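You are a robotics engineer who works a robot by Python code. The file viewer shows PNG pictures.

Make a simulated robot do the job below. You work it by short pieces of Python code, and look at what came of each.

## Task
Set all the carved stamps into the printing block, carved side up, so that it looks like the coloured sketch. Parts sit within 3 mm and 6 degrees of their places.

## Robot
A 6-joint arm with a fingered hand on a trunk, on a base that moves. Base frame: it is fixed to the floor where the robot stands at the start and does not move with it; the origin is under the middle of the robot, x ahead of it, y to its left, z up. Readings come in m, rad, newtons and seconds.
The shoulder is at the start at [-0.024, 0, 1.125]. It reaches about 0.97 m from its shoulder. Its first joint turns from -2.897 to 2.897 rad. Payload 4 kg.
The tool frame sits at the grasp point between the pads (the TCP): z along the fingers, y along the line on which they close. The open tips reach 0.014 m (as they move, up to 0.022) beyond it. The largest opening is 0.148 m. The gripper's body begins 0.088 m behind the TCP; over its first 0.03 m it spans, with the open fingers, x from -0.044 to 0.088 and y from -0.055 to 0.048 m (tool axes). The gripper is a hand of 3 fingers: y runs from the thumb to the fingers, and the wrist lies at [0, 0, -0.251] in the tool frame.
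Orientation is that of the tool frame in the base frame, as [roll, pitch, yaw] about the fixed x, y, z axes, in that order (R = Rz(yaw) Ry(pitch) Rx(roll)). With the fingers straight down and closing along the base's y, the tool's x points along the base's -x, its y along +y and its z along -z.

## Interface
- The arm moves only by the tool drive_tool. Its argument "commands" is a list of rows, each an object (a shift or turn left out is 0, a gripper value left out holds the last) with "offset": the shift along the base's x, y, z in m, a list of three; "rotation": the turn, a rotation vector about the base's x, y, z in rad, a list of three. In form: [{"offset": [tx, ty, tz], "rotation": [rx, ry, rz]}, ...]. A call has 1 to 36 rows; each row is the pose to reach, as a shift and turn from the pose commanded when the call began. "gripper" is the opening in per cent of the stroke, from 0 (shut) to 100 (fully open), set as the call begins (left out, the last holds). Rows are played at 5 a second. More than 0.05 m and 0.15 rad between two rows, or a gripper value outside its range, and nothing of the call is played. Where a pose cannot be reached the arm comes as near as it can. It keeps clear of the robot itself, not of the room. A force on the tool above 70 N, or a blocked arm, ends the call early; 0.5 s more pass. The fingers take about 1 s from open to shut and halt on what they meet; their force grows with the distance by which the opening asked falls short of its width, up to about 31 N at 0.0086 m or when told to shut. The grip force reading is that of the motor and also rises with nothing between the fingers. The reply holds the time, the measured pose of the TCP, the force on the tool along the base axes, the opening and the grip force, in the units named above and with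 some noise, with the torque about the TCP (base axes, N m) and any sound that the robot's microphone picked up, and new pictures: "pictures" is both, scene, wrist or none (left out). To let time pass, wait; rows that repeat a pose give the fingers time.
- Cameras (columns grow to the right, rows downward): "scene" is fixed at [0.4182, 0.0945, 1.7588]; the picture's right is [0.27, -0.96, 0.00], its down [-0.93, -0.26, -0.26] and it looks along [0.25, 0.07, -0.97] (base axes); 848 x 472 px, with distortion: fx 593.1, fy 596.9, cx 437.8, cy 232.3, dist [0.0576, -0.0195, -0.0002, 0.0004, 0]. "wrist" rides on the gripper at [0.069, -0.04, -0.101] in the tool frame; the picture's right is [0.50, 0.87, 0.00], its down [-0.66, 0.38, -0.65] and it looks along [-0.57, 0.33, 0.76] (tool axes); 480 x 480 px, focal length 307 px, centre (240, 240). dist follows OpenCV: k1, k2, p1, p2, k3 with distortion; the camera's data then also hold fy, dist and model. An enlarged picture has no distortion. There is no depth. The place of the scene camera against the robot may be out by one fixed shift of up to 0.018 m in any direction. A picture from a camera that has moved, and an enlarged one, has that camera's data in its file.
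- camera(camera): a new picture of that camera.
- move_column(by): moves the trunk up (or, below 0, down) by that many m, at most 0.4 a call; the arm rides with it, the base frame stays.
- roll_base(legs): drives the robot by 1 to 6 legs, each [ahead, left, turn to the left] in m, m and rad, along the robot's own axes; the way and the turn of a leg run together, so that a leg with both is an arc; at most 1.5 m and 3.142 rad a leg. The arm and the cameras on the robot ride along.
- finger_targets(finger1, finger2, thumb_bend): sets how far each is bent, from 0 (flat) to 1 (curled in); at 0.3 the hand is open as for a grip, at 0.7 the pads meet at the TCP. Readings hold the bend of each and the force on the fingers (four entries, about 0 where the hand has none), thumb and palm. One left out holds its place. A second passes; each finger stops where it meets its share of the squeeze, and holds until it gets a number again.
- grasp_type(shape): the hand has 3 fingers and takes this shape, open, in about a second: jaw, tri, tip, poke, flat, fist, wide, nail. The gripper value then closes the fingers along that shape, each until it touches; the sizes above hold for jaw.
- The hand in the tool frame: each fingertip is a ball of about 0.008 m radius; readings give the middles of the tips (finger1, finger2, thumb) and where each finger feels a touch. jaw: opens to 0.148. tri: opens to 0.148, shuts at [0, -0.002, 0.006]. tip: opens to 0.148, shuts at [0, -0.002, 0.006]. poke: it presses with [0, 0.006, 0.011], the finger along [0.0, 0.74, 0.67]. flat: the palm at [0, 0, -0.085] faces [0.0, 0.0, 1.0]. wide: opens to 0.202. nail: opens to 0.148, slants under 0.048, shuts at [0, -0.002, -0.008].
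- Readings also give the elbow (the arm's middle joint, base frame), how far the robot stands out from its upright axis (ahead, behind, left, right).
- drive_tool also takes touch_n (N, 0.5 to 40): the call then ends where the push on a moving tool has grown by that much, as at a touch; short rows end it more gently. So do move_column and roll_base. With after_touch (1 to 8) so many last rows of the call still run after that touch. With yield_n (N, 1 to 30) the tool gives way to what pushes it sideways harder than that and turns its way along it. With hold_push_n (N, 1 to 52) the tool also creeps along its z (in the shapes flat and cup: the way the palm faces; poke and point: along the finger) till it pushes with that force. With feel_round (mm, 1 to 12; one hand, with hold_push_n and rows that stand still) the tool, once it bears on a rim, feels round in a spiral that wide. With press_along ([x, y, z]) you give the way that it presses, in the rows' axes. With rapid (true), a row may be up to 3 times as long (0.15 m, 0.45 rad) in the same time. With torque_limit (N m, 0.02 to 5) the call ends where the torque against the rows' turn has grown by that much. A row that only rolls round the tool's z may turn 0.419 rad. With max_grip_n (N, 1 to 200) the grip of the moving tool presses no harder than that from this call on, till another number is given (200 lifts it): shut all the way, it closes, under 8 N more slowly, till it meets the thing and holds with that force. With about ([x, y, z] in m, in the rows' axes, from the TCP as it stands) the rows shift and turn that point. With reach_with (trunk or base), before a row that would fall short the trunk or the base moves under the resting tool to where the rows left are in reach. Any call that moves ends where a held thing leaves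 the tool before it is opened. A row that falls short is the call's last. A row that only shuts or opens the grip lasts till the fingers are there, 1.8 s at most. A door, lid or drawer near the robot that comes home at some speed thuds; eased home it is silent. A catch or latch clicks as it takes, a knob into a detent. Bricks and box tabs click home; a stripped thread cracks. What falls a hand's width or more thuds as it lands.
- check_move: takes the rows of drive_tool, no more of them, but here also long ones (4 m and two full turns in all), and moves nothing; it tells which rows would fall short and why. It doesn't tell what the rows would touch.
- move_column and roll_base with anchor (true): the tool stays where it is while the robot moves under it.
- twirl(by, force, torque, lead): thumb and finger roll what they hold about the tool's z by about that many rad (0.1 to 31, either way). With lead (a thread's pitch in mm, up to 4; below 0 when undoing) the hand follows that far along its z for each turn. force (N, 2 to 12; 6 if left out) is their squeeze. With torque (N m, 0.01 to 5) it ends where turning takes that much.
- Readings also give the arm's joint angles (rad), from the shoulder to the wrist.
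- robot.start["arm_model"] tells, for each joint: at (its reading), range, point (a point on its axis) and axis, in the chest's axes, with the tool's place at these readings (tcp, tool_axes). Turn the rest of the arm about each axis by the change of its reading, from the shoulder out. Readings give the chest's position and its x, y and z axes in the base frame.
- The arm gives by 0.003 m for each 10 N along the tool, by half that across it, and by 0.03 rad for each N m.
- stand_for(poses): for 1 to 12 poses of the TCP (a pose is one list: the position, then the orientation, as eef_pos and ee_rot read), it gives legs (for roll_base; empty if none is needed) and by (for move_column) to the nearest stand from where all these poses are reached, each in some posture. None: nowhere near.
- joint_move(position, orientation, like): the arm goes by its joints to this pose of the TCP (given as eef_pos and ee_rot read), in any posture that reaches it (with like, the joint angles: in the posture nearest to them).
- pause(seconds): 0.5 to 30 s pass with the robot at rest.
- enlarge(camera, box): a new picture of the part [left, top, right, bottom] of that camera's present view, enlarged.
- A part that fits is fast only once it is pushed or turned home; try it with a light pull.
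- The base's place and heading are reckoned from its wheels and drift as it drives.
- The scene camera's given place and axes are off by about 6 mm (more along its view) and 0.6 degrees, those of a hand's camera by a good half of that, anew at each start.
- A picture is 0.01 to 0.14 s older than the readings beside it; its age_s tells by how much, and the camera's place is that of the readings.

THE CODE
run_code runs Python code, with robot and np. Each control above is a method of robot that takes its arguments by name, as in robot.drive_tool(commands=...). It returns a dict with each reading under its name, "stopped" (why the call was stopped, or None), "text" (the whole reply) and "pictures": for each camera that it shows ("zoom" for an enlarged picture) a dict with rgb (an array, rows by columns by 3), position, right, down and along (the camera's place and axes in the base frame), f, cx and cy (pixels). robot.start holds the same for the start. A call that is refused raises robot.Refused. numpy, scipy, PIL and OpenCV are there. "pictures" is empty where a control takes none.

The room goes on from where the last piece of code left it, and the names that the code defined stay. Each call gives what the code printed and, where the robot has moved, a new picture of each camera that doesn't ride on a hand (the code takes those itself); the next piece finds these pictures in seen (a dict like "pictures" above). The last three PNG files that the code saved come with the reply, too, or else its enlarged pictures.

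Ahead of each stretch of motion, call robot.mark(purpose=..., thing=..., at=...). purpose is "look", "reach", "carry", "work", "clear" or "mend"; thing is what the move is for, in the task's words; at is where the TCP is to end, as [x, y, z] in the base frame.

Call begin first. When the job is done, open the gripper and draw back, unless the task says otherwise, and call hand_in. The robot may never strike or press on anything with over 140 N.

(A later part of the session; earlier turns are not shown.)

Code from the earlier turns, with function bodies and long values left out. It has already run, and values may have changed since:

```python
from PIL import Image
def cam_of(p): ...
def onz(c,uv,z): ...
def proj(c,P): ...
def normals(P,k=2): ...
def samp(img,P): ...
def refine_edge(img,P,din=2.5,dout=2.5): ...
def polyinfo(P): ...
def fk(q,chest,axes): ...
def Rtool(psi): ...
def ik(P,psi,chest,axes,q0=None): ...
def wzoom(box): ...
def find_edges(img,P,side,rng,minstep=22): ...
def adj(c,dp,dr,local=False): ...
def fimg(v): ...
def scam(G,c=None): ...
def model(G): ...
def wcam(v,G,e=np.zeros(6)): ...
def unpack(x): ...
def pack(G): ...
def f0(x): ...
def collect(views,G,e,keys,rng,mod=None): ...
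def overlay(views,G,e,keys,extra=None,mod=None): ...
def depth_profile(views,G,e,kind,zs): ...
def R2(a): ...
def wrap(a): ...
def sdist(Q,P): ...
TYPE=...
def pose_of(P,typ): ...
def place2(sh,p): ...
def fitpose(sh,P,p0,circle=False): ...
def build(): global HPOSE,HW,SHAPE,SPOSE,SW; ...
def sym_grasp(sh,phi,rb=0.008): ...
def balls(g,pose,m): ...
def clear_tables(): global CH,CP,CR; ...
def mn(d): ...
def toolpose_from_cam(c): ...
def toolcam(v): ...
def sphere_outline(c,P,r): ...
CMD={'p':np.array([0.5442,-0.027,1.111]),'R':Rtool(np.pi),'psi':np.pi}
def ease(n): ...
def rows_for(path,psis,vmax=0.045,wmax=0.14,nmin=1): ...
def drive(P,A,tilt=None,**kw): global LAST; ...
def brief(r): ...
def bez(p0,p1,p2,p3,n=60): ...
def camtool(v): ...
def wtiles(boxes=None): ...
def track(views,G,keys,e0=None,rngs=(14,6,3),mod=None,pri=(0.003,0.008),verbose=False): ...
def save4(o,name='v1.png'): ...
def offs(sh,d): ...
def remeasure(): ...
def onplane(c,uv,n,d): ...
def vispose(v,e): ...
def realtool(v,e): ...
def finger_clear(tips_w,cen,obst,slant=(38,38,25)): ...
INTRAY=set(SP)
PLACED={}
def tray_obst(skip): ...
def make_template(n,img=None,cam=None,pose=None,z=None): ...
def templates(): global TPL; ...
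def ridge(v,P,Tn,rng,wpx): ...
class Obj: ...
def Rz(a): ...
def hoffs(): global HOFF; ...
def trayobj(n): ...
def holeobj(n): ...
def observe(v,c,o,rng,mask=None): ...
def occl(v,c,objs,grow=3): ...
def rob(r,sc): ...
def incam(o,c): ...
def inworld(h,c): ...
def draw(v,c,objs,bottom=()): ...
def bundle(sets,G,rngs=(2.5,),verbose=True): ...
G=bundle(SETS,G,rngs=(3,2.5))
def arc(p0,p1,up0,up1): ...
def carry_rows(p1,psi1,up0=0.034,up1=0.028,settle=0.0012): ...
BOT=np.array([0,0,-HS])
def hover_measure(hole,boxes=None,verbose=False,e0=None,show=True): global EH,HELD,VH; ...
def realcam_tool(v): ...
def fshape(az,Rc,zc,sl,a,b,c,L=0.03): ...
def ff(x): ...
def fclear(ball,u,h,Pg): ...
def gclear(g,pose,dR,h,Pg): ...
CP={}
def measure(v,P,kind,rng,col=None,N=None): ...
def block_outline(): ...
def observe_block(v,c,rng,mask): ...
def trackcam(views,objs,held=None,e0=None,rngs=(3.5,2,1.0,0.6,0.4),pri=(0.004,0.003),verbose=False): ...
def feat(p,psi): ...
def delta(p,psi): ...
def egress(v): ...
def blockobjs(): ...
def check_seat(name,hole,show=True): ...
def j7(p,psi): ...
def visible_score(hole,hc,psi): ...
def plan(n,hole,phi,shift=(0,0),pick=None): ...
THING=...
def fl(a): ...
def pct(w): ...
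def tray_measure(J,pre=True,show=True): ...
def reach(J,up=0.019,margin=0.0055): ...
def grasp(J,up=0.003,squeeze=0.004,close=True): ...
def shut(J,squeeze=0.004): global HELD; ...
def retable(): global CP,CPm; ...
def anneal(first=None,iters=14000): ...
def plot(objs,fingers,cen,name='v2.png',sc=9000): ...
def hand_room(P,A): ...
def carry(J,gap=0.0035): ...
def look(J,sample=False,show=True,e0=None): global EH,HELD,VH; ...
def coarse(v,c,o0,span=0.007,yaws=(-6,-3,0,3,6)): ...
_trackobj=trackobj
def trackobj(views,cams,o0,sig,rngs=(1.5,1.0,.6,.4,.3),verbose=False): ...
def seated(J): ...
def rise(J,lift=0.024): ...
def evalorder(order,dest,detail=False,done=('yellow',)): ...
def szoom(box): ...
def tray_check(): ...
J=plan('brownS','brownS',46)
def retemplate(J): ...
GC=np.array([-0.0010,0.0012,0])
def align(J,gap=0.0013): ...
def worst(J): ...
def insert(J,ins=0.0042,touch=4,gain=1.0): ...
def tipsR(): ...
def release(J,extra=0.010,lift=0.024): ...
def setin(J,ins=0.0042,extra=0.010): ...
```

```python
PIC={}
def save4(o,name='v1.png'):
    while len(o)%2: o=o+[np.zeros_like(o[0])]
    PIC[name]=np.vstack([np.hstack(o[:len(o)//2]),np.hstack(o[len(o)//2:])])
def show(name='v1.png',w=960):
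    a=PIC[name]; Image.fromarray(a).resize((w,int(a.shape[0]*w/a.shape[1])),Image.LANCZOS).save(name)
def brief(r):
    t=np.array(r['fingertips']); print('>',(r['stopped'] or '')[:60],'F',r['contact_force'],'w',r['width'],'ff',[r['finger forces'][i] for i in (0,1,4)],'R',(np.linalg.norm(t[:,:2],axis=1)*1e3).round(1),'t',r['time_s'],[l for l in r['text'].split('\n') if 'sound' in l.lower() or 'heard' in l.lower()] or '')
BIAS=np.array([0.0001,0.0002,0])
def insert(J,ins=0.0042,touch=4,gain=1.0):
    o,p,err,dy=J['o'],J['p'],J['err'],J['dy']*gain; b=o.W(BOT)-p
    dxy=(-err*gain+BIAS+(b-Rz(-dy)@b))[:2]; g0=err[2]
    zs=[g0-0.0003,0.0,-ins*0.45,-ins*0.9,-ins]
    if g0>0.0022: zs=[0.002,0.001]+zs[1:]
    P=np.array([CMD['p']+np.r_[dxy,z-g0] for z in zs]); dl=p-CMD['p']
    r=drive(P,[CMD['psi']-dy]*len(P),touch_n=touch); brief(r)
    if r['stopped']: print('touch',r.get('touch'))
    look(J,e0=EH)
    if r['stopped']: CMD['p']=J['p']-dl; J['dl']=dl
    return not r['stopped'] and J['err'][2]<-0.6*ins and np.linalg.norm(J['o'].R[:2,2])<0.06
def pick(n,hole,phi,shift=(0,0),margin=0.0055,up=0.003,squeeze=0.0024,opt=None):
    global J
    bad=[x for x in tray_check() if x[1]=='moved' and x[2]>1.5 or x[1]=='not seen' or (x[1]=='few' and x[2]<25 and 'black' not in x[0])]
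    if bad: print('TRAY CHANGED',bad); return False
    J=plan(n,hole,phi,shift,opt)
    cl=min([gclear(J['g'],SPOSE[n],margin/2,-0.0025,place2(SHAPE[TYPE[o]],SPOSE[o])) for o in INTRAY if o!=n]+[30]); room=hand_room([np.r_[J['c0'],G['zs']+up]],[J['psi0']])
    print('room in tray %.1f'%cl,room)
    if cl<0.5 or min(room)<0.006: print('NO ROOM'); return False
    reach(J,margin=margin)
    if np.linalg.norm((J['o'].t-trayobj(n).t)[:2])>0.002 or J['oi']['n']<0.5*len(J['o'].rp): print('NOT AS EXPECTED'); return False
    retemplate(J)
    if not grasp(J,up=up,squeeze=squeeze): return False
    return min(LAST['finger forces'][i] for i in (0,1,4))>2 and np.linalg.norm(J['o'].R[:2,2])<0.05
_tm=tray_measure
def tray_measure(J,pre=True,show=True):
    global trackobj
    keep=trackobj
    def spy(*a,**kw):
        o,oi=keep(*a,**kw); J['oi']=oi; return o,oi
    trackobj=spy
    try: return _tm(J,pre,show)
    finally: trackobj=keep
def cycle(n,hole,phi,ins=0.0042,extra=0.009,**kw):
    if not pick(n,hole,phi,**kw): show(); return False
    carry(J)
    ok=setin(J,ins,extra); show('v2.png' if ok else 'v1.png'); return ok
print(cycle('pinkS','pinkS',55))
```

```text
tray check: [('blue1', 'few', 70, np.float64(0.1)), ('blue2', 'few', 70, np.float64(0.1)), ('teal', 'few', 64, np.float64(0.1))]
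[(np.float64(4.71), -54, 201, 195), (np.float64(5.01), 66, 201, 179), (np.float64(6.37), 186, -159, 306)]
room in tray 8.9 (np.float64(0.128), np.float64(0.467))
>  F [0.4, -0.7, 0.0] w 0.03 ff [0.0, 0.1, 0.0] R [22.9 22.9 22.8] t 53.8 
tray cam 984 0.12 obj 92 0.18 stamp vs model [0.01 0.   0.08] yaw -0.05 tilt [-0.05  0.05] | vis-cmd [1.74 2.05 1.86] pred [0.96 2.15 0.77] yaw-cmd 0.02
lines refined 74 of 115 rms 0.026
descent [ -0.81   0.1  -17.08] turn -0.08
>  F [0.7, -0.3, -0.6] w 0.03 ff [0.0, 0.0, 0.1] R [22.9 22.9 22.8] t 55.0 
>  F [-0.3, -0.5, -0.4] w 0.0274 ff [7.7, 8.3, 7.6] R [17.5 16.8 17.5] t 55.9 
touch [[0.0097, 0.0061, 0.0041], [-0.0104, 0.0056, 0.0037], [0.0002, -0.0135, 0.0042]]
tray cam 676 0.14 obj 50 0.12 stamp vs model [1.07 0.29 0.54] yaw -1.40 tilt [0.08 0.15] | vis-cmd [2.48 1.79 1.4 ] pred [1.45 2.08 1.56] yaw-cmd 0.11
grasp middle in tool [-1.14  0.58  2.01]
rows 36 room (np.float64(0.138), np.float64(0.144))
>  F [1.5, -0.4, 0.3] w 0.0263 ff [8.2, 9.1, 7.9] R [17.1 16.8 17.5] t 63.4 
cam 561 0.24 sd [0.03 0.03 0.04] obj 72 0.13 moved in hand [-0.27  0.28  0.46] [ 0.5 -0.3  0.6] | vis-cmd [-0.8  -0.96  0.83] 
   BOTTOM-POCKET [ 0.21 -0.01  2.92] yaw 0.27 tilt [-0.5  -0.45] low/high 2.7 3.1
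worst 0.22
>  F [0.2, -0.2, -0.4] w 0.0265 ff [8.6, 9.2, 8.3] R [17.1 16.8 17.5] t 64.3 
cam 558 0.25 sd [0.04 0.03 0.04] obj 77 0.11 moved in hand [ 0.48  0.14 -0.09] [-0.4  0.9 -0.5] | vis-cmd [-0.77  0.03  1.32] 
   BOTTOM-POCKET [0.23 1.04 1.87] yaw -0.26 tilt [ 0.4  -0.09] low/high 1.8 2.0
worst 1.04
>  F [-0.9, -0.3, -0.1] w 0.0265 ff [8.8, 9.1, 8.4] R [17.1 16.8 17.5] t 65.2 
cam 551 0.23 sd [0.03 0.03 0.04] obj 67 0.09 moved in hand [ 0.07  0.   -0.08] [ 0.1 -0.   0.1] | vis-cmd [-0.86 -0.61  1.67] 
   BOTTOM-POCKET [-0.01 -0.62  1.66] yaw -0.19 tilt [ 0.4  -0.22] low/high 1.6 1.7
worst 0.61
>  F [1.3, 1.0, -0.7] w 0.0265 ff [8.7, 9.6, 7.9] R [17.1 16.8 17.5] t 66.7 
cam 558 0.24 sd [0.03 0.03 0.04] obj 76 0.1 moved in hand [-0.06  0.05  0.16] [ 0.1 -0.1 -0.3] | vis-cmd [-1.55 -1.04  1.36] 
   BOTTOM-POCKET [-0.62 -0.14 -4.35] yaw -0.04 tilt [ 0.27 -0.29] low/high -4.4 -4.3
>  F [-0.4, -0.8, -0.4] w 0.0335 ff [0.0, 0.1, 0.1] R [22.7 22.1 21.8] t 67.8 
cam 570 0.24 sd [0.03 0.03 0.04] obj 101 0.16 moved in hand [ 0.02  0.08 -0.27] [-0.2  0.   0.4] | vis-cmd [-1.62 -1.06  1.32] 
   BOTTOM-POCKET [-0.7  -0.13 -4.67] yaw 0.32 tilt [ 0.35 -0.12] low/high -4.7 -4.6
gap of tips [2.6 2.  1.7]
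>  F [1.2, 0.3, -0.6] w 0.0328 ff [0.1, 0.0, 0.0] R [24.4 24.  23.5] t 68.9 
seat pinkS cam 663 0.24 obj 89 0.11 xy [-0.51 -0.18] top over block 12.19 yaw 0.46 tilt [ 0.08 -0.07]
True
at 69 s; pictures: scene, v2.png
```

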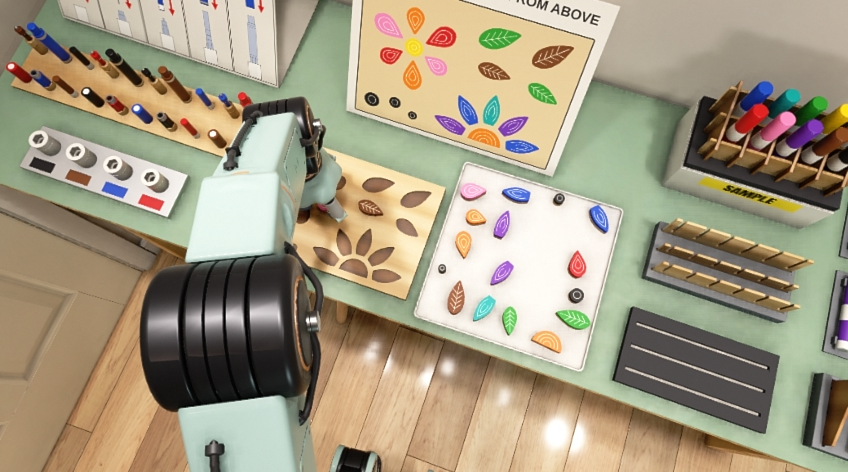

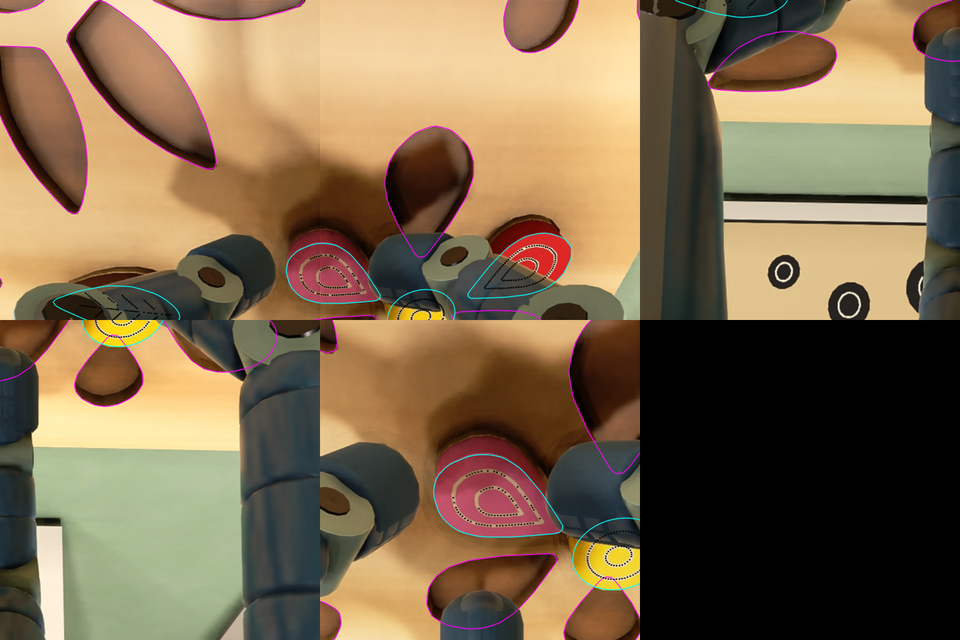

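```python
def setin(J,ins=0.0042,extra=0.009):
    print('worst',round(worst(J),2))
    if J['oi']['n']<20 or J['oi']['med']>0.35 or J['sd'][:2].max()>0.2 or np.linalg.norm(J['err'][:2])>0.004: print('CHECK'); return False
    if worst(J)>2.0: align(J,0.002); print('worst',round(worst(J),2))
    return insert(J,ins,touch=3) and release(J,extra)
def put_room(n,hole,phi,shift=(0,0),dR=0.0005,ins=0.002,gd=0.003):
    g=sym_grasp(SHAPE[TYPE[n]],np.radians(phi)); g['c']=g['c']+np.array(shift)
    return {h:round(gclear(g,HPOSE[hole],dR,0.005-ins-gd,o.W(o.out)[:,:2].repeat(2,0)),1) for h,o in PLACED.items() if np.linalg.norm(o.t[:2]-HPOSE[hole][:2])<0.06}
print(put_room('redL','redL',86,dR=0.003,ins=0.003))
print(cycle('redL','redL',86,ins=0.003,extra=0.008))
```

```text
{'yellow': 5.6, 'pinkS': 2.5}
tray check: [('blue1', 'few', 70, np.float64(0.1)), ('blue2', 'few', 70, np.float64(0.1)), ('teal', 'few', 66, np.float64(0.1))]
[(np.float64(3.6), 130, 108, 91), (np.float64(4.3), 10, 108, 303)]
room in tray 5.8 (np.float64(0.14), np.float64(0.514))
>  F [0.2, -0.1, 0.0] w 0.0358 ff [0.1, 0.0, 0.0] R [25.9 25.4 26.6] t 72.2 
tray cam 324 0.12 obj 151 0.14 stamp vs model [ 0.11  0.02 -0.04] yaw 0.06 tilt [0.06 0.03] | vis-cmd [-1.19  1.97  1.14] pred [-2.04  3.08  1.04] yaw-cmd 0.07
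lines refined 132 of 140 rms 0.019
descent [ -0.75   1.12 -16.09] turn -0.00
>  F [0.2, 0.1, 0.1] w 0.0358 ff [0.1, 0.0, 0.1] R [25.9 25.4 26.6] t 73.4 
>  F [0.8, 0.2, -0.7] w 0.0286 ff [6.2, 3.5, 4.2] R [21.8 18.3 19.3] t 74.9 
touch [[0.0146, 0.0083, 0.0044], [-0.0113, 0.0079, 0.0037], [0.0011, -0.0129, 0.0047]]
tray cam 184 0.19 obj 145 0.09 stamp vs model [0.67 2.65 1.27] yaw 4.87 tilt [-0.53  1.94] | vis-cmd [-1.82  2.73  0.86] pred [-1.76  2.72  1.09] yaw-cmd 0.09
grasp middle in tool [-0.57  3.4   1.37]
rows 21 room (np.float64(0.102), np.float64(0.097))
>  F [-0.5, -0.3, -0.2] w 0.0256 ff [0.9, 1.0, 0.9] R [22.3 21.3 20.8] t 79.6 
cam 627 0.26 sd [0.03 0.06 0.08] obj 143 0.07 moved in hand [ 0.43  1.71 -2.05] [-1.3  2.2 10.3] | vis-cmd [-0.3  -2.4   0.94] 
   BOTTOM-POCKET [-1.23  0.92  0.97] yaw 10.32 tilt [0.42 0.02] low/high 0.9 1.1
worst 4.35
>  F [-0.1, 0.2, 0.2] w 0.0286 ff [1.4, 1.0, 0.9] R [21.9 20.8 19.4] t 80.9 
cam 571 0.25 sd [0.03 0.06 0.08] obj 147 0.1 moved in hand [-0.28 -0.    0.79] [ 0.2 -0.3  0.6] | vis-cmd [-0.04 -2.98  0.86] 
   BOTTOM-POCKET [ 0.06 -0.53  1.68] yaw 0.64 tilt [ 0.11 -0.22] low/high 1.6 1.8
worst 0.5
>  F [0.3, -0.7, 0.6] w 0.0262 ff [0.6, 0.6, 0.8] R [22.3 20.8 19.7] t 82.0 
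cam 536 0.27 sd [0.03 0.06 0.07] obj 152 0.13 moved in hand [ 0.29 -0.78  0.47] [ 3.5  3.7 -0.1] | vis-cmd [ 0.06 -2.88  1.65] 
   BOTTOM-POCKET [-0.63  0.55 -1.67] yaw -0.02 tilt [ 3.84 -3.74] low/high -3.4 0.5
False
at 82 s; pictures: scene, v1.png
```

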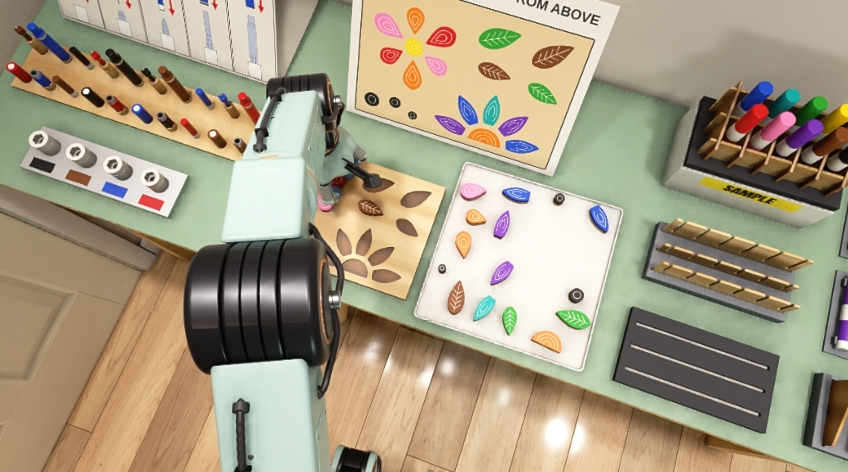

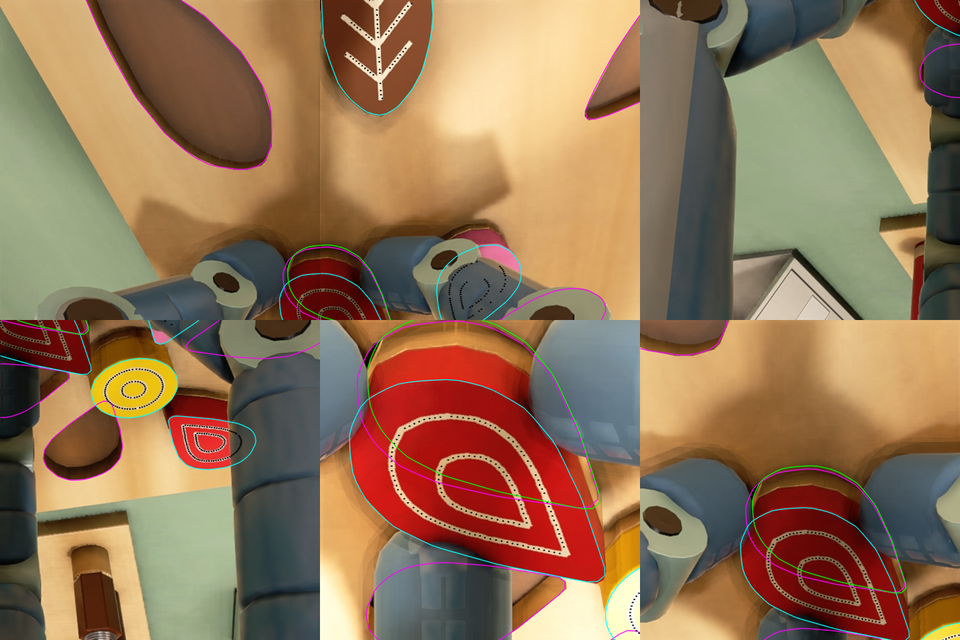

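```python
robot.mark(purpose='mend',thing=THING[J['n']],at=fl(J['p']+[0.0007,-0.0007,-0.001]))
d=np.array([0.0007,-0.0008,-0.0006]); r=drive(CMD['p']+np.array([d*[1,1,0.2],d*[1,1,0.7],d]),[CMD['psi']]*3,touch_n=3); brief(r); look(J,e0=EH); print(worst(J),r.get('touch')); show()
```

```text
>  F [-0.7, 0.1, -0.3] w 0.0258 ff [0.6, 0.5, 0.6] R [22.3 21.1 19.7] t 82.8 
cam 555 0.26 sd [0.03 0.06 0.07] obj 154 0.09 moved in hand [-0.23  0.46 -0.32] [-1.2 -1.6  0.4] | vis-cmd [-0.74 -2.55  1.09] 
   BOTTOM-POCKET [-0.48  0.2  -3.19] yaw 0.43 tilt [ 2.23 -2.57] low/high -4.3 -1.8
0.5997151150596476 [[0.0123, 0.0083, 0.0059], [-0.0121, 0.0089, 0.0057], [0.0016, -0.0133, 0.005]]
at 83 s; pictures: scene, v1.png
```

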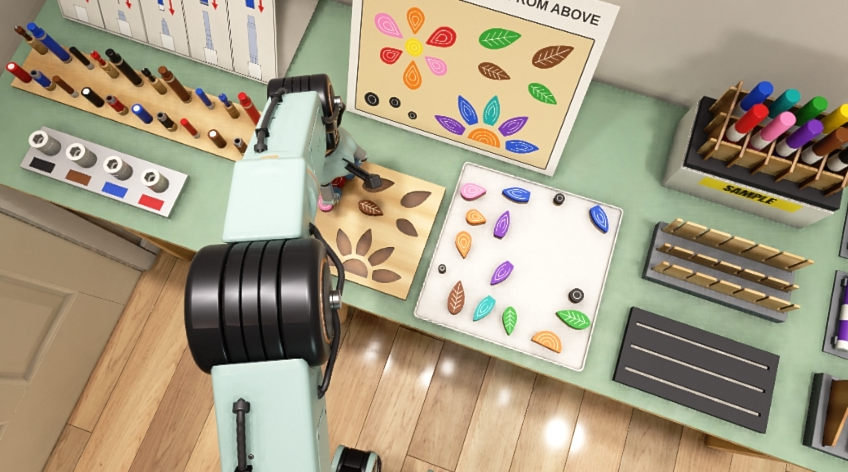

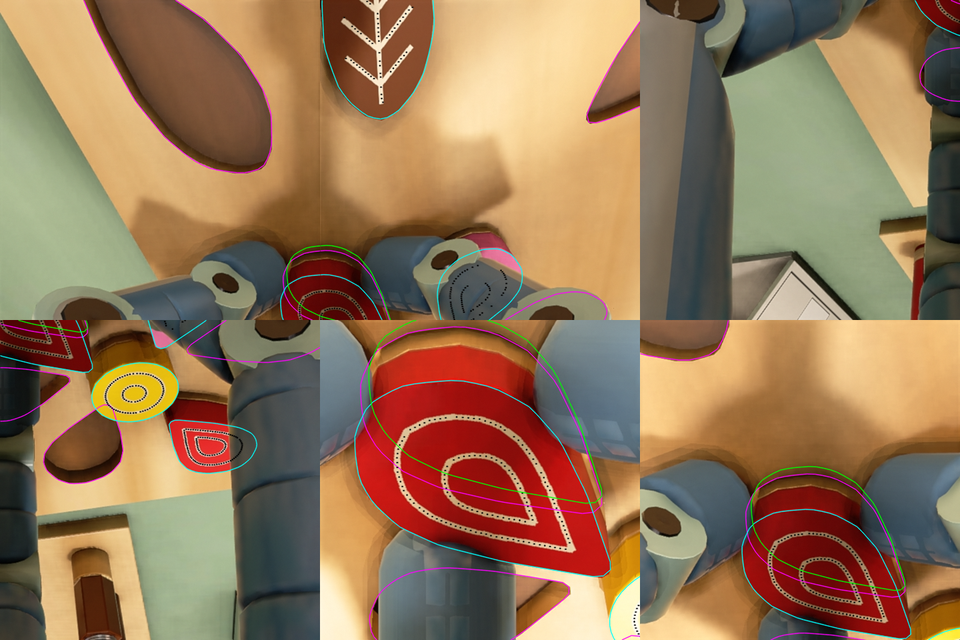

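```python
def room_now(J):
    tips=J['p']+(np.array(LAST['fingertips'])+GC)@J['Rt'].T; c=(J['p']+J['Rt']@GC)[:2]; out=[]
    for T in tips:
        u=T[:2]-c; u/=np.linalg.norm(u); best=(30,None,30)
        for h,o in PLACED.items():
            if h==J['hole'] or np.linalg.norm(o.t[:2]-T[:2])>0.05: continue
            Pg=o.W(o.out)[:,:2]; d=fclear(T[:2],u,T[2]-o.t[2],Pg.repeat(2,0)); ball=np.hypot(max(0,sdist(T[:2],Pg)[0][0]),max(0,T[2]-o.t[2]))*1e3-8
            if d<best[0]: best=(round(d,1),h,round(float(ball),1))
        out.append(best)
    print('model room (link, whom, ball)',out,'forces',[LAST['finger forces'][i] for i in (0,1,4)],LAST.get('touch'))
def release(J,extra=0.010,lift=0.024):
    robot.mark(purpose='clear',thing=THING[J['n']],at=fl(J['p']+[0,0,lift]))
    R0=tipsR(); r=drive([CMD['p']],[CMD['psi']],gripper=pct(J['w']+extra)); brief(r); look(J,e0=EH); room_now(J)
    own=sdist((J['p']+(np.array(LAST['fingertips'])+GC)@J['Rt'].T)[:,:2],J['o'].W(J['o'].out)[:,:2])[0]*1e3-8; print('gap of tips',own.round(1))
    if not seated(J) or own.mean()<0.8: print('NOT FREE YET',r.get('touch')); return False
    return rise(J,lift)
room_now(J)
ok=release(J,0.004); print(ok); show('v2.png' if ok else 'v1.png')
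```

```text
model room (link, whom, ball) [(0.9, 'pinkS', 6.3), (15.6, 'yellow', 18.0), (30, None, 30)] forces [0.6, 0.5, 0.6] [[0.0123, 0.0083, 0.0059], [-0.0121, 0.0089, 0.0057], [0.0016, -0.0133, 0.005]]
>  F [0.3, 0.2, 0.5] w 0.0331 ff [0.0, 0.0, 0.0] R [26.1 24.2 24.5] t 83.8 
cam 584 0.27 sd [0.03 0.06 0.07] obj 163 0.12 moved in hand [-0.29 -0.01 -1.87] [-2.6 -2.1  0.8] | vis-cmd [-0.61 -2.47  1.2 ] 
   BOTTOM-POCKET [-0.01 -0.51 -4.99] yaw 1.29 tilt [0.1  0.05] low/high -5.0 -5.0
model room (link, whom, ball) [(-1.7, 'pinkS', 2.8), (16.3, 'yellow', 18.4), (30, None, 30)] forces [0.0, 0.0, 0.0] None
gap of tips [3.  2.1 3.4]
>  F [-0.2, -0.6, -0.1] w 0.0334 ff [0.0, 0.1, 0.0] R [26.1 24.2 24.5] t 84.9 
seat redL cam 789 0.21 obj 147 0.07 xy [ 0.06 -0.53] top over block 12.00 yaw 1.05 tilt [-0.03  0.27]
True
at 85 s; pictures: scene, v2.png
```

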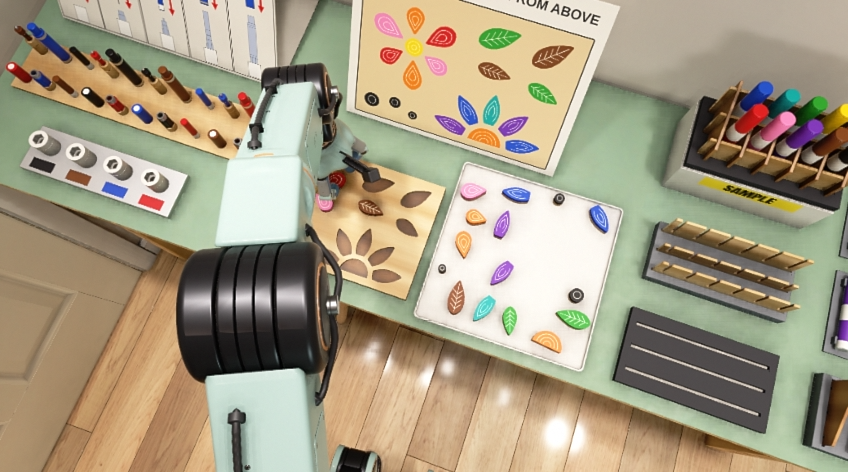

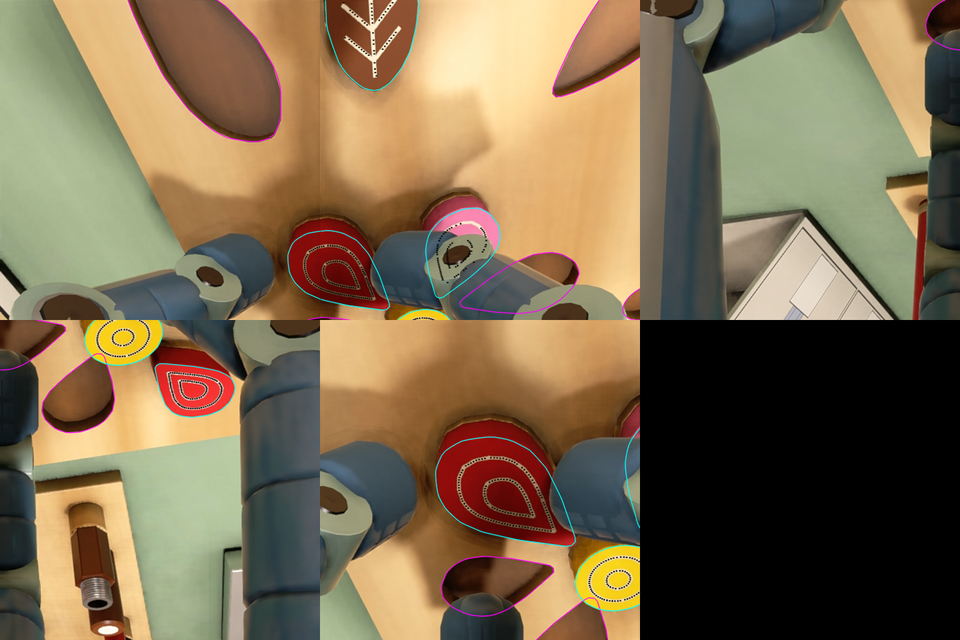

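```python
retable()
for n in ('blackL','blackM','blackS','orangeS','purple1','purple2'): print('pick %-8s'%n,' '.join('%3.0f'%mn(CP[n,i]) for i in range(24)))
def tray_check():
    Vs=[szoom(b) for b in ([428,165,628,277],[415,225,615,337],[410,268,610,380])]; out=[]
    for n in sorted(INTRAY):
        o0=trayobj(n); cs=[scam(G,v) for v in Vs]; j=int(np.argmin([abs(proj(c,o0.t)[0,1]-237) for c in cs]))
        try: o,oi=_trackobj([Vs[j]],[cs[j]],o0,[.003,.003,1e-5,1e-4,1e-4,.1],rngs=(1.5,.8,.5))
        except ValueError: out.append((n,'not seen')); continue
        d=np.linalg.norm(o.t-o0.t)*1e3
        if oi['n']<40: out.append((n,'few',oi['n'],round(float(d),1)))
        elif d>0.3: out.append((n,'moved',round(float(d),1),round(float(np.degrees(oi['x'][5])),1))); SPOSE[n]=np.r_[o.t[:2],o.yaw() if TYPE[n][0]!='c' else 0]
    print('tray check:',out or 'all in place'); return out
print(cycle('blackL','blackL',112))
```

```text
pick blackL     4   6   4   2  -0  -2  -4  -6  -7  -9 -10 -11 -12 -12 -12 -11 -10  -9  -8  -6  -4  -2  -0   2
pick blackM    17  19  20  20  20  19  19  20  21  22  23  25  23  21  19  18  17  16  15  15  15  15  16  16
pick blackS     2   2   2   3   4   5   6   8  10  12  12  11  10   8   8   7   7   7   7   5   4   3   3   2
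pick orangeS   -9  -8  -8  -8  -8  -7  -7  -6  -4  -3  -1   0   2   5   7   6   4   3   1   0  -2  -5  -7  -9
pick purple1   -5  -4  -4  -1   3   8  13  11   8   6   3   2  -0  -2  -3  -4  -5  -5  -6  -5  -5  -5  -4  -4
pick purple2    1  -3  -4  -4  -1   3   8  12  15  18  20  21  22  24  25  22  19  17  16  17  16  12   8   4
tray check: all in place
[(np.float64(5.19), 142, 0, 15), (np.float64(6.38), 22, 0, 48)]
room in tray 0.8 (np.float64(0.188), np.float64(0.538))
>  F [0.0, -0.2, 0.9] w 0.0277 ff [0.0, 0.1, 0.1] R [20.7 22.4 21.3] t 88.2 
tray cam 337 0.09 obj 61 0.2 stamp vs model [0.06 0.05 0.03] yaw -0.00 tilt [-0.01 -0.06] | vis-cmd [-1.7   2.32  1.67] pred [-1.45  2.59  1.3 ] yaw-cmd 0.08
lines refined 37 of 47 rms 0.020
descent [  0.34   0.3  -16.36] turn 0.00
>  F [0.0, 0.0, 0.9] w 0.0277 ff [0.0, 0.1, 0.1] R [20.7 22.4 21.3] t 89.4 
>  F [0.2, 0.1, 1.0] w 0.0242 ff [8.8, 8.8, 8.7] R [16.1 15.1 16.5] t 90.6 
touch [[0.0099, 0.0052, 0.0037], [-0.0093, 0.0052, 0.0042], [0.001, -0.0126, 0.0041]]
tray cam 257 0.13 obj 37 0.21 stamp vs model [-0.4  -0.24  0.79] yaw -0.00 tilt [-0.11 -0.01] | vis-cmd [-1.3   2.45  0.98] pred [-1.55  2.48  1.46] yaw-cmd 0.10
grasp middle in tool [-0.55  0.34  1.53]
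rows 20 room (np.float64(0.15), np.float64(0.125))
>  F [0.9, 0.0, -0.1] w 0.0243 ff [8.3, 8.1, 9.1] R [16.1 14.6 18.3] t 94.9 
cam 880 0.23 sd [0.07 0.07 0.12] obj 51 0.3 moved in hand [-0.28 -0.16  0.41] [-0.   0.5  0. ] | vis-cmd [-0.37 -1.68  1.61] 
   BOTTOM-POCKET [-0.16 -0.66  3.68] yaw 0.00 tilt [0.39 0.14] low/high 3.6 3.8
worst 0.68
>  F [-0.7, -0.1, 0.0] w 0.0244 ff [8.4, 8.4, 9.1] R [16.1 14.6 18.3] t 96.4 
cam 772 0.24 sd [0.08 0.07 0.11] obj 52 0.28 moved in hand [-0.28 -0.05  0.18] [ 0.1 -0.4  0. ] | vis-cmd [-0.38 -1.59  0.77] 
   BOTTOM-POCKET [-0.07  0.28 -4.86] yaw 0.00 tilt [0. 0.] low/high -4.9 -4.9
>  F [0.1, -0.4, 0.4] w 0.0295 ff [0.1, 0.1, 0.5] R [21.4 20.9 21.2] t 97.5 
cam 809 0.23 sd [0.08 0.07 0.11] obj 72 0.4 moved in hand [-0.19 -0.18 -0.55] [-0.2 -0.   0. ] | vis-cmd [-0.38 -1.81  1.11] 
   BOTTOM-POCKET [-0.25 -0.17 -5.07] yaw 0.00 tilt [-0.02  0.19] low/high -5.1 -5.0
model room (link, whom, ball) [(30, None, 30), (30, None, 30), (30, None, 30)] forces [0.1, 0.1, 0.5] [None, None, [0.0014, -0.0242, 0.015]]
gap of tips [2.5 3.5 0.7]
>  F [0.1, -0.6, 0.1] w 0.031 ff [0.0, 0.0, 0.0] R [22.8 23.1 22.8] t 98.6 
seat blackL cam 940 0.22 obj 63 0.19 xy [-0.27 -0.11] top over block 11.94 yaw 0.00 tilt [0.22 0.02]
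True
at 99 s; pictures: scene, v2.png
```

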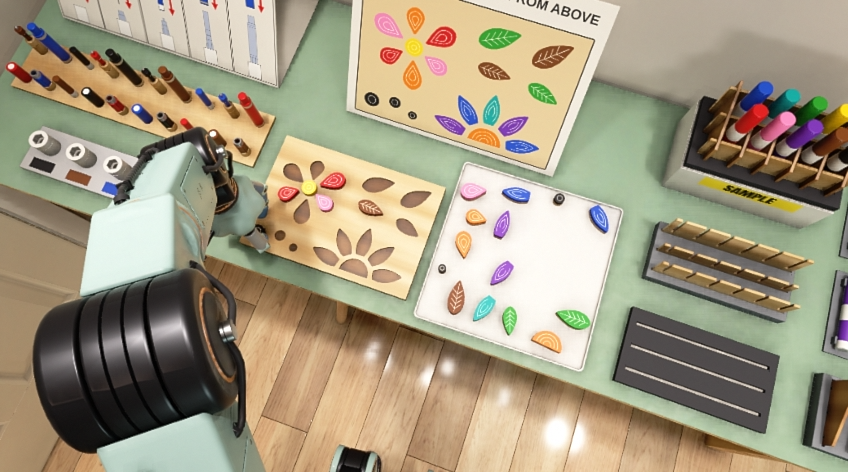

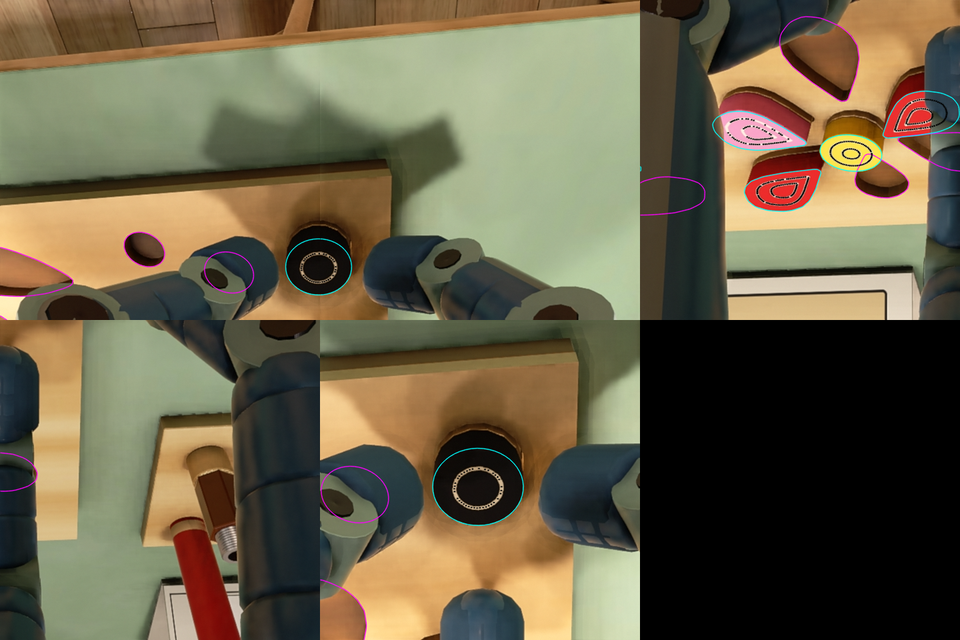

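```python
print(cycle('greenL','greenL',60,ins=0.0038,up=0.0036))
```

```text
tray check: all in place
[(np.float64(3.88), 175, -153, 111), (np.float64(6.14), 55, 207, 73), (np.float64(7.22), -65, 207, 205)]
room in tray 2.6 (9, np.float64(0.569))
>  F [-0.2, 0.1, 0.3] w 0.0372 ff [0.0, 0.0, 0.0] R [25.6 26.3 26.4] t 102.4 
tray cam 564 0.09 obj 159 0.09 stamp vs model [ 0.11  0.1  -0.13] yaw -0.04 tilt [0.05 0.01] | vis-cmd [-1.21  1.37  2.  ] pred [-0.97  1.64  1.56] yaw-cmd -0.14
lines refined 140 of 164 rms 0.020
descent [  0.27   0.32 -15.84] turn 0.11
>  F [-0.4, 0.1, -0.8] w 0.0372 ff [0.0, 0.0, 0.0] R [25.6 26.3 26.4] t 103.6 
>  F [-0.3, -0.1, 0.1] w 0.0307 ff [6.2, 6.0, 5.2] R [21.  21.2 21.4] t 104.9 
touch [[0.0112, 0.0091, 0.005], [-0.0137, 0.01, 0.0055], [-0.0004, -0.0144, 0.0046]]
tray cam 367 0.09 obj 153 0.07 stamp vs model [0.36 0.03 0.84] yaw -0.38 tilt [0.33 0.13] | vis-cmd [-1.29  0.68  2.09] pred [-1.06  1.53  1.74] yaw-cmd -0.26
grasp middle in tool [-1.3   1.92  2.82]
rows 29 room (np.float64(0.092), np.float64(0.125))
>  F [-0.2, -0.3, 0.5] w 0.0313 ff [6.8, 6.7, 4.6] R [21.  21.2 21.4] t 111.0 
cam 801 0.3 sd [0.04 0.04 0.07] obj 164 0.07 moved in hand [ 0.06 -0.37  0.02] [ 0.1  0.1 -0.2] | vis-cmd [0.5  1.41 1.51] 
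   BOTTOM-POCKET [-0.13 -0.47  3.73] yaw 0.10 tilt [-0.39 -0.08] low/high 3.6 3.8
worst 0.46
>  F [0.0, 0.5, -0.4] w 0.0313 ff [6.7, 6.8, 4.6] R [21.  21.2 21.4] t 112.3 
cam 748 0.3 sd [0.04 0.04 0.07] obj 160 0.07 moved in hand [ 0.   -0.   -0.01] [ 0.  -0.1 -0. ] | vis-cmd [0.48 1.24 1.8 ] 
   BOTTOM-POCKET [ 0.13  0.04 -3.52] yaw 0.11 tilt [-0.44 -0.13] low/high -3.6 -3.4
>  F [0.5, 0.5, 0.0] w 0.0386 ff [0.1, 0.0, 0.1] R [26.4 27.6 28.5] t 113.5 
cam 790 0.28 sd [0.04 0.04 0.07] obj 184 0.08 moved in hand [ 0.22 -0.36 -1.67] [-0.1  0.3  0.3] | vis-cmd [0.47 1.23 1.98] 
   BOTTOM-POCKET [ 0.24 -0.36 -5.  ] yaw 0.36 tilt [-0.11 -0.02] low/high -5.0 -5.0
model room (link, whom, ball) [(30, None, 30), (5.7, 'brownS', 8.0), (2.8, 'redL', 7.7)] forces [0.1, 0.0, 0.1] None
gap of tips [2.4 3.  6.3]
>  F [0.2, -0.8, 0.7] w 0.0392 ff [0.0, 0.0, 0.0] R [27.7 27.6 28.5] t 114.6 
seat greenL cam 1076 0.31 obj 175 0.06 xy [ 0.21 -0.3 ] top over block 12.04 yaw 0.35 tilt [-0.13 -0.04]
True
at 115 s; pictures: scene, v2.png
```

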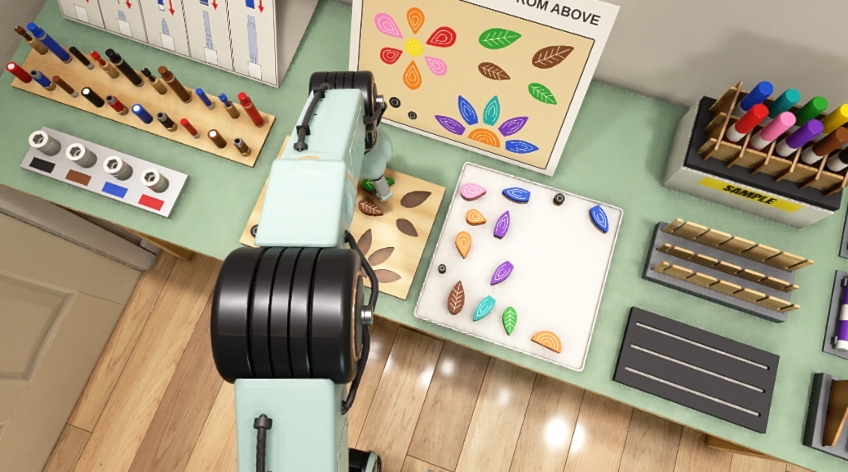

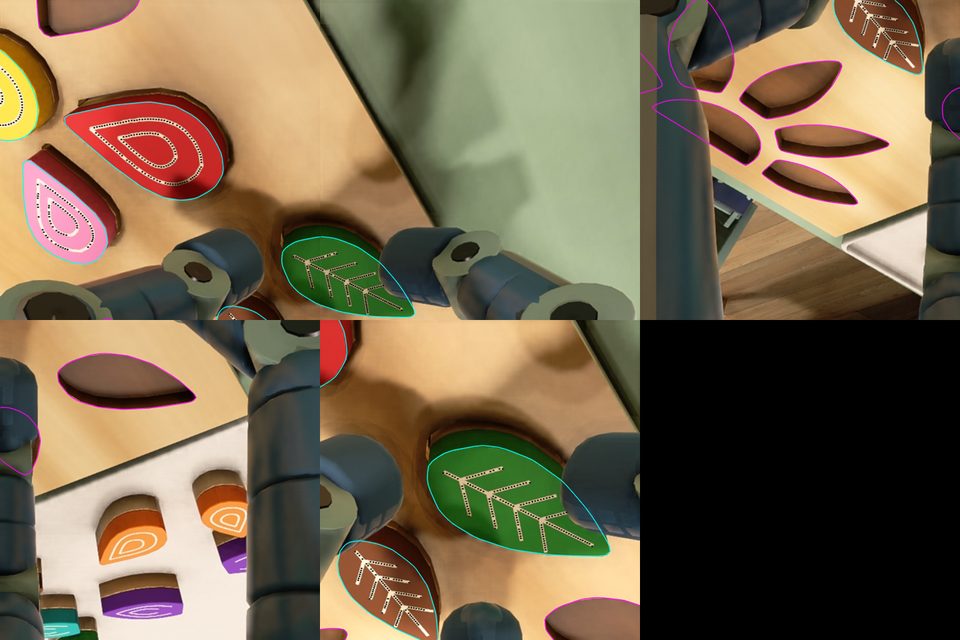

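```python
for ph in (55,60,65,70): print(ph,put_room('orangeS','orangeS',ph,dR=-0.002,ins=0.0,gd=0.002),put_room('orangeS','orangeS',ph,dR=-0.002,ins=0.0025,gd=0.002),put_room('orangeS','orangeS',ph,dR=0.002,ins=0.0025,gd=0.002))
ok=pick('orangeS','orangeS',66,up=0.0038,squeeze=0.0015); print(ok)
if ok: carry(J); room_now(J)
show()
```

```text
55 {'yellow': 12.8, 'redL': 0.8} {'yellow': 11.6, 'redL': -1.8} {'yellow': 11.5, 'redL': -5.8}
60 {'yellow': 14.6, 'redL': 1.1} {'yellow': 13.3, 'redL': -1.5} {'yellow': 13.5, 'redL': -5.5}
65 {'yellow': 13.4, 'redL': 1.3} {'yellow': 11.9, 'redL': -1.2} {'yellow': 11.9, 'redL': -5.1}
70 {'yellow': 11.5, 'redL': 1.6} {'yellow': 10.1, 'redL': -0.7} {'yellow': 9.7, 'redL': -4.6}
tray check: all in place
[(np.float64(4.12), 122, -84, 77), (np.float64(5.32), 242, -84, 288)]
room in tray 5.0 (np.float64(0.073), np.float64(0.324))
>  F [-0.2, 0.1, 0.2] w 0.0299 ff [0.0, 0.1, 0.0] R [22.7 21.7 23.4] t 118.9 
tray cam 819 0.16 obj 163 0.19 stamp vs model [-0.01  0.07  0.22] yaw 0.07 tilt [-0.13 -0.09] | vis-cmd [-1.52  0.62  0.83] pred [-1.67  1.63  1.11] yaw-cmd -0.14
lines refined 106 of 117 rms 0.024
descent [ -0.02   0.98 -14.91] turn 0.16
>  F [0.0, -0.1, 0.3] w 0.0299 ff [0.0, 0.0, 0.0] R [22.7 21.7 23.4] t 120.2 
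>  F [-0.3, 0.6, -0.1] w 0.0251 ff [8.5, 8.5, 8.4] R [16.7 17.7 17.9] t 121.1 
touch [[0.0095, 0.0064, 0.0048], [-0.0109, 0.0067, 0.0039], [-0.0002, -0.0123, 0.0043]]
tray cam 639 0.14 obj 127 0.07 stamp vs model [-0.18 -0.14  1.08] yaw 0.76 tilt [0.1  0.29] | vis-cmd [-1.85  0.8   1.19] pred [-1.65  1.46  1.05] yaw-cmd -0.30
grasp middle in tool [-1.25  1.05  3.1 ]
True
rows 19 room (np.float64(0.076), np.float64(0.024))
>  F [-0.7, -0.2, -0.6] w 0.0239 ff [5.1, 6.2, 6.0] R [17.9 18.1 18. ] t 125.4 
cam 994 0.27 sd [0.04 0.04 0.07] obj 97 0.06 moved in hand [-0.15  0.09 -0.37] [-0.4 -0.7 -0.9] | vis-cmd [-0.64  0.73  1.38] 
   BOTTOM-POCKET [-0.98 -0.14  3.22] yaw -0.29 tilt [-0.39  0.57] low/high 3.1 3.4
model room (link, whom, ball) [(30, None, 30), (2.9, 'redL', 4.5), (18.9, 'yellow', 14.8)] forces [5.1, 6.2, 6.0] [[0.0099, 0.0063, 0.0048], [-0.0107, 0.0058, 0.0049], [-0.0012, -0.0118, 0.0052]]
at 125 s; pictures: scene, v1.png
```

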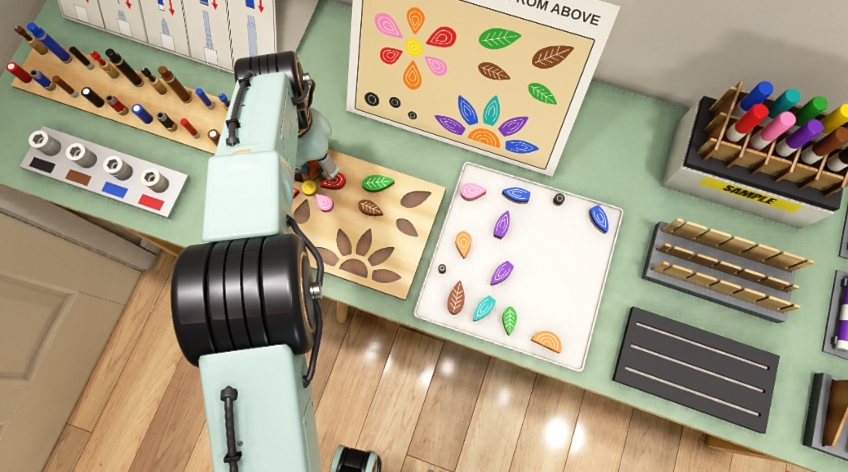

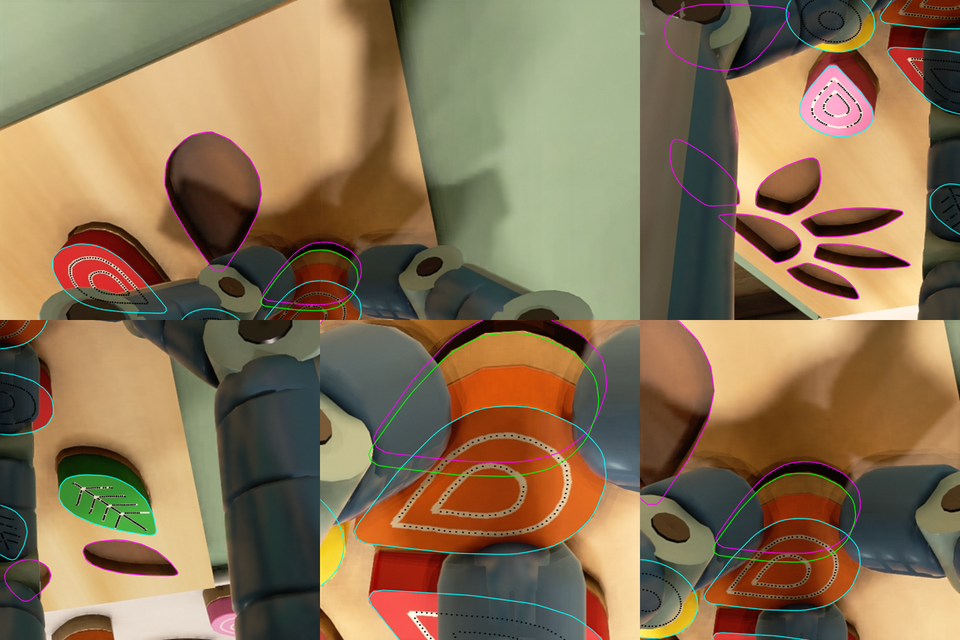

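```python
ok=insert(J,0.0023,touch=3); room_now(J); print(ok,worst(J))
if ok: ok=release(J,0.006)
print(ok); show('v2.png' if ok else 'v1.png')
```

```text
>  F [-0.3, 0.3, 0.7] w 0.0249 ff [4.6, 5.9, 5.3] R [18.1 18.1 18. ] t 127.1 
cam 1021 0.28 sd [0.04 0.04 0.06] obj 99 0.06 moved in hand [-0.25  0.07  0.09] [-0.4 -0.8 -0.8] | vis-cmd [-0.71  0.15  1.79] 
   BOTTOM-POCKET [ 0.01 -0.41 -1.8 ] yaw -1.03 tilt [-1.18  0.95] low/high -2.2 -1.4
model room (link, whom, ball) [(30, None, 30), (-1.1, 'redL', 3.3), (13.0, 'yellow', 14.5)] forces [4.6, 5.9, 5.3] [[0.0097, 0.0058, 0.0045], [-0.0109, 0.0058, 0.0051], [-0.0006, -0.0121, 0.0049]]
True 0.4751606277145533
>  F [0.5, 0.6, 0.0] w 0.0291 ff [0.1, 0.5, 0.0] R [21.2 21.3 21.8] t 128.2 
cam 1043 0.26 sd [0.03 0.04 0.06] obj 116 0.06 moved in hand [ 0.08 -0.11 -3.16] [0.9 1.2 1.4] | vis-cmd [-0.4   0.19  1.72] 
   BOTTOM-POCKET [ 0.04 -0.19 -5.04] yaw 0.35 tilt [ 0.04 -0.01] low/high -5.1 -5.0
model room (link, whom, ball) [(30, None, 30), (-4.1, 'redL', 0.4), (12.0, 'yellow', 13.7)] forces [0.1, 0.5, 0.0] [None, [-0.0265, 0.0141, 0.0081], None]
gap of tips [1.7 1.  1.4]
>  F [-0.7, 0.3, 0.2] w 0.0296 ff [0.1, 0.0, 0.1] R [21.4 23.5 21.8] t 129.3 
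seat orangeS cam 1281 0.27 obj 128 0.06 xy [-0.   -0.23] top over block 11.82 yaw 0.37 tilt [0.03 0.2 ]
True
at 129 s; pictures: scene, v2.png
```

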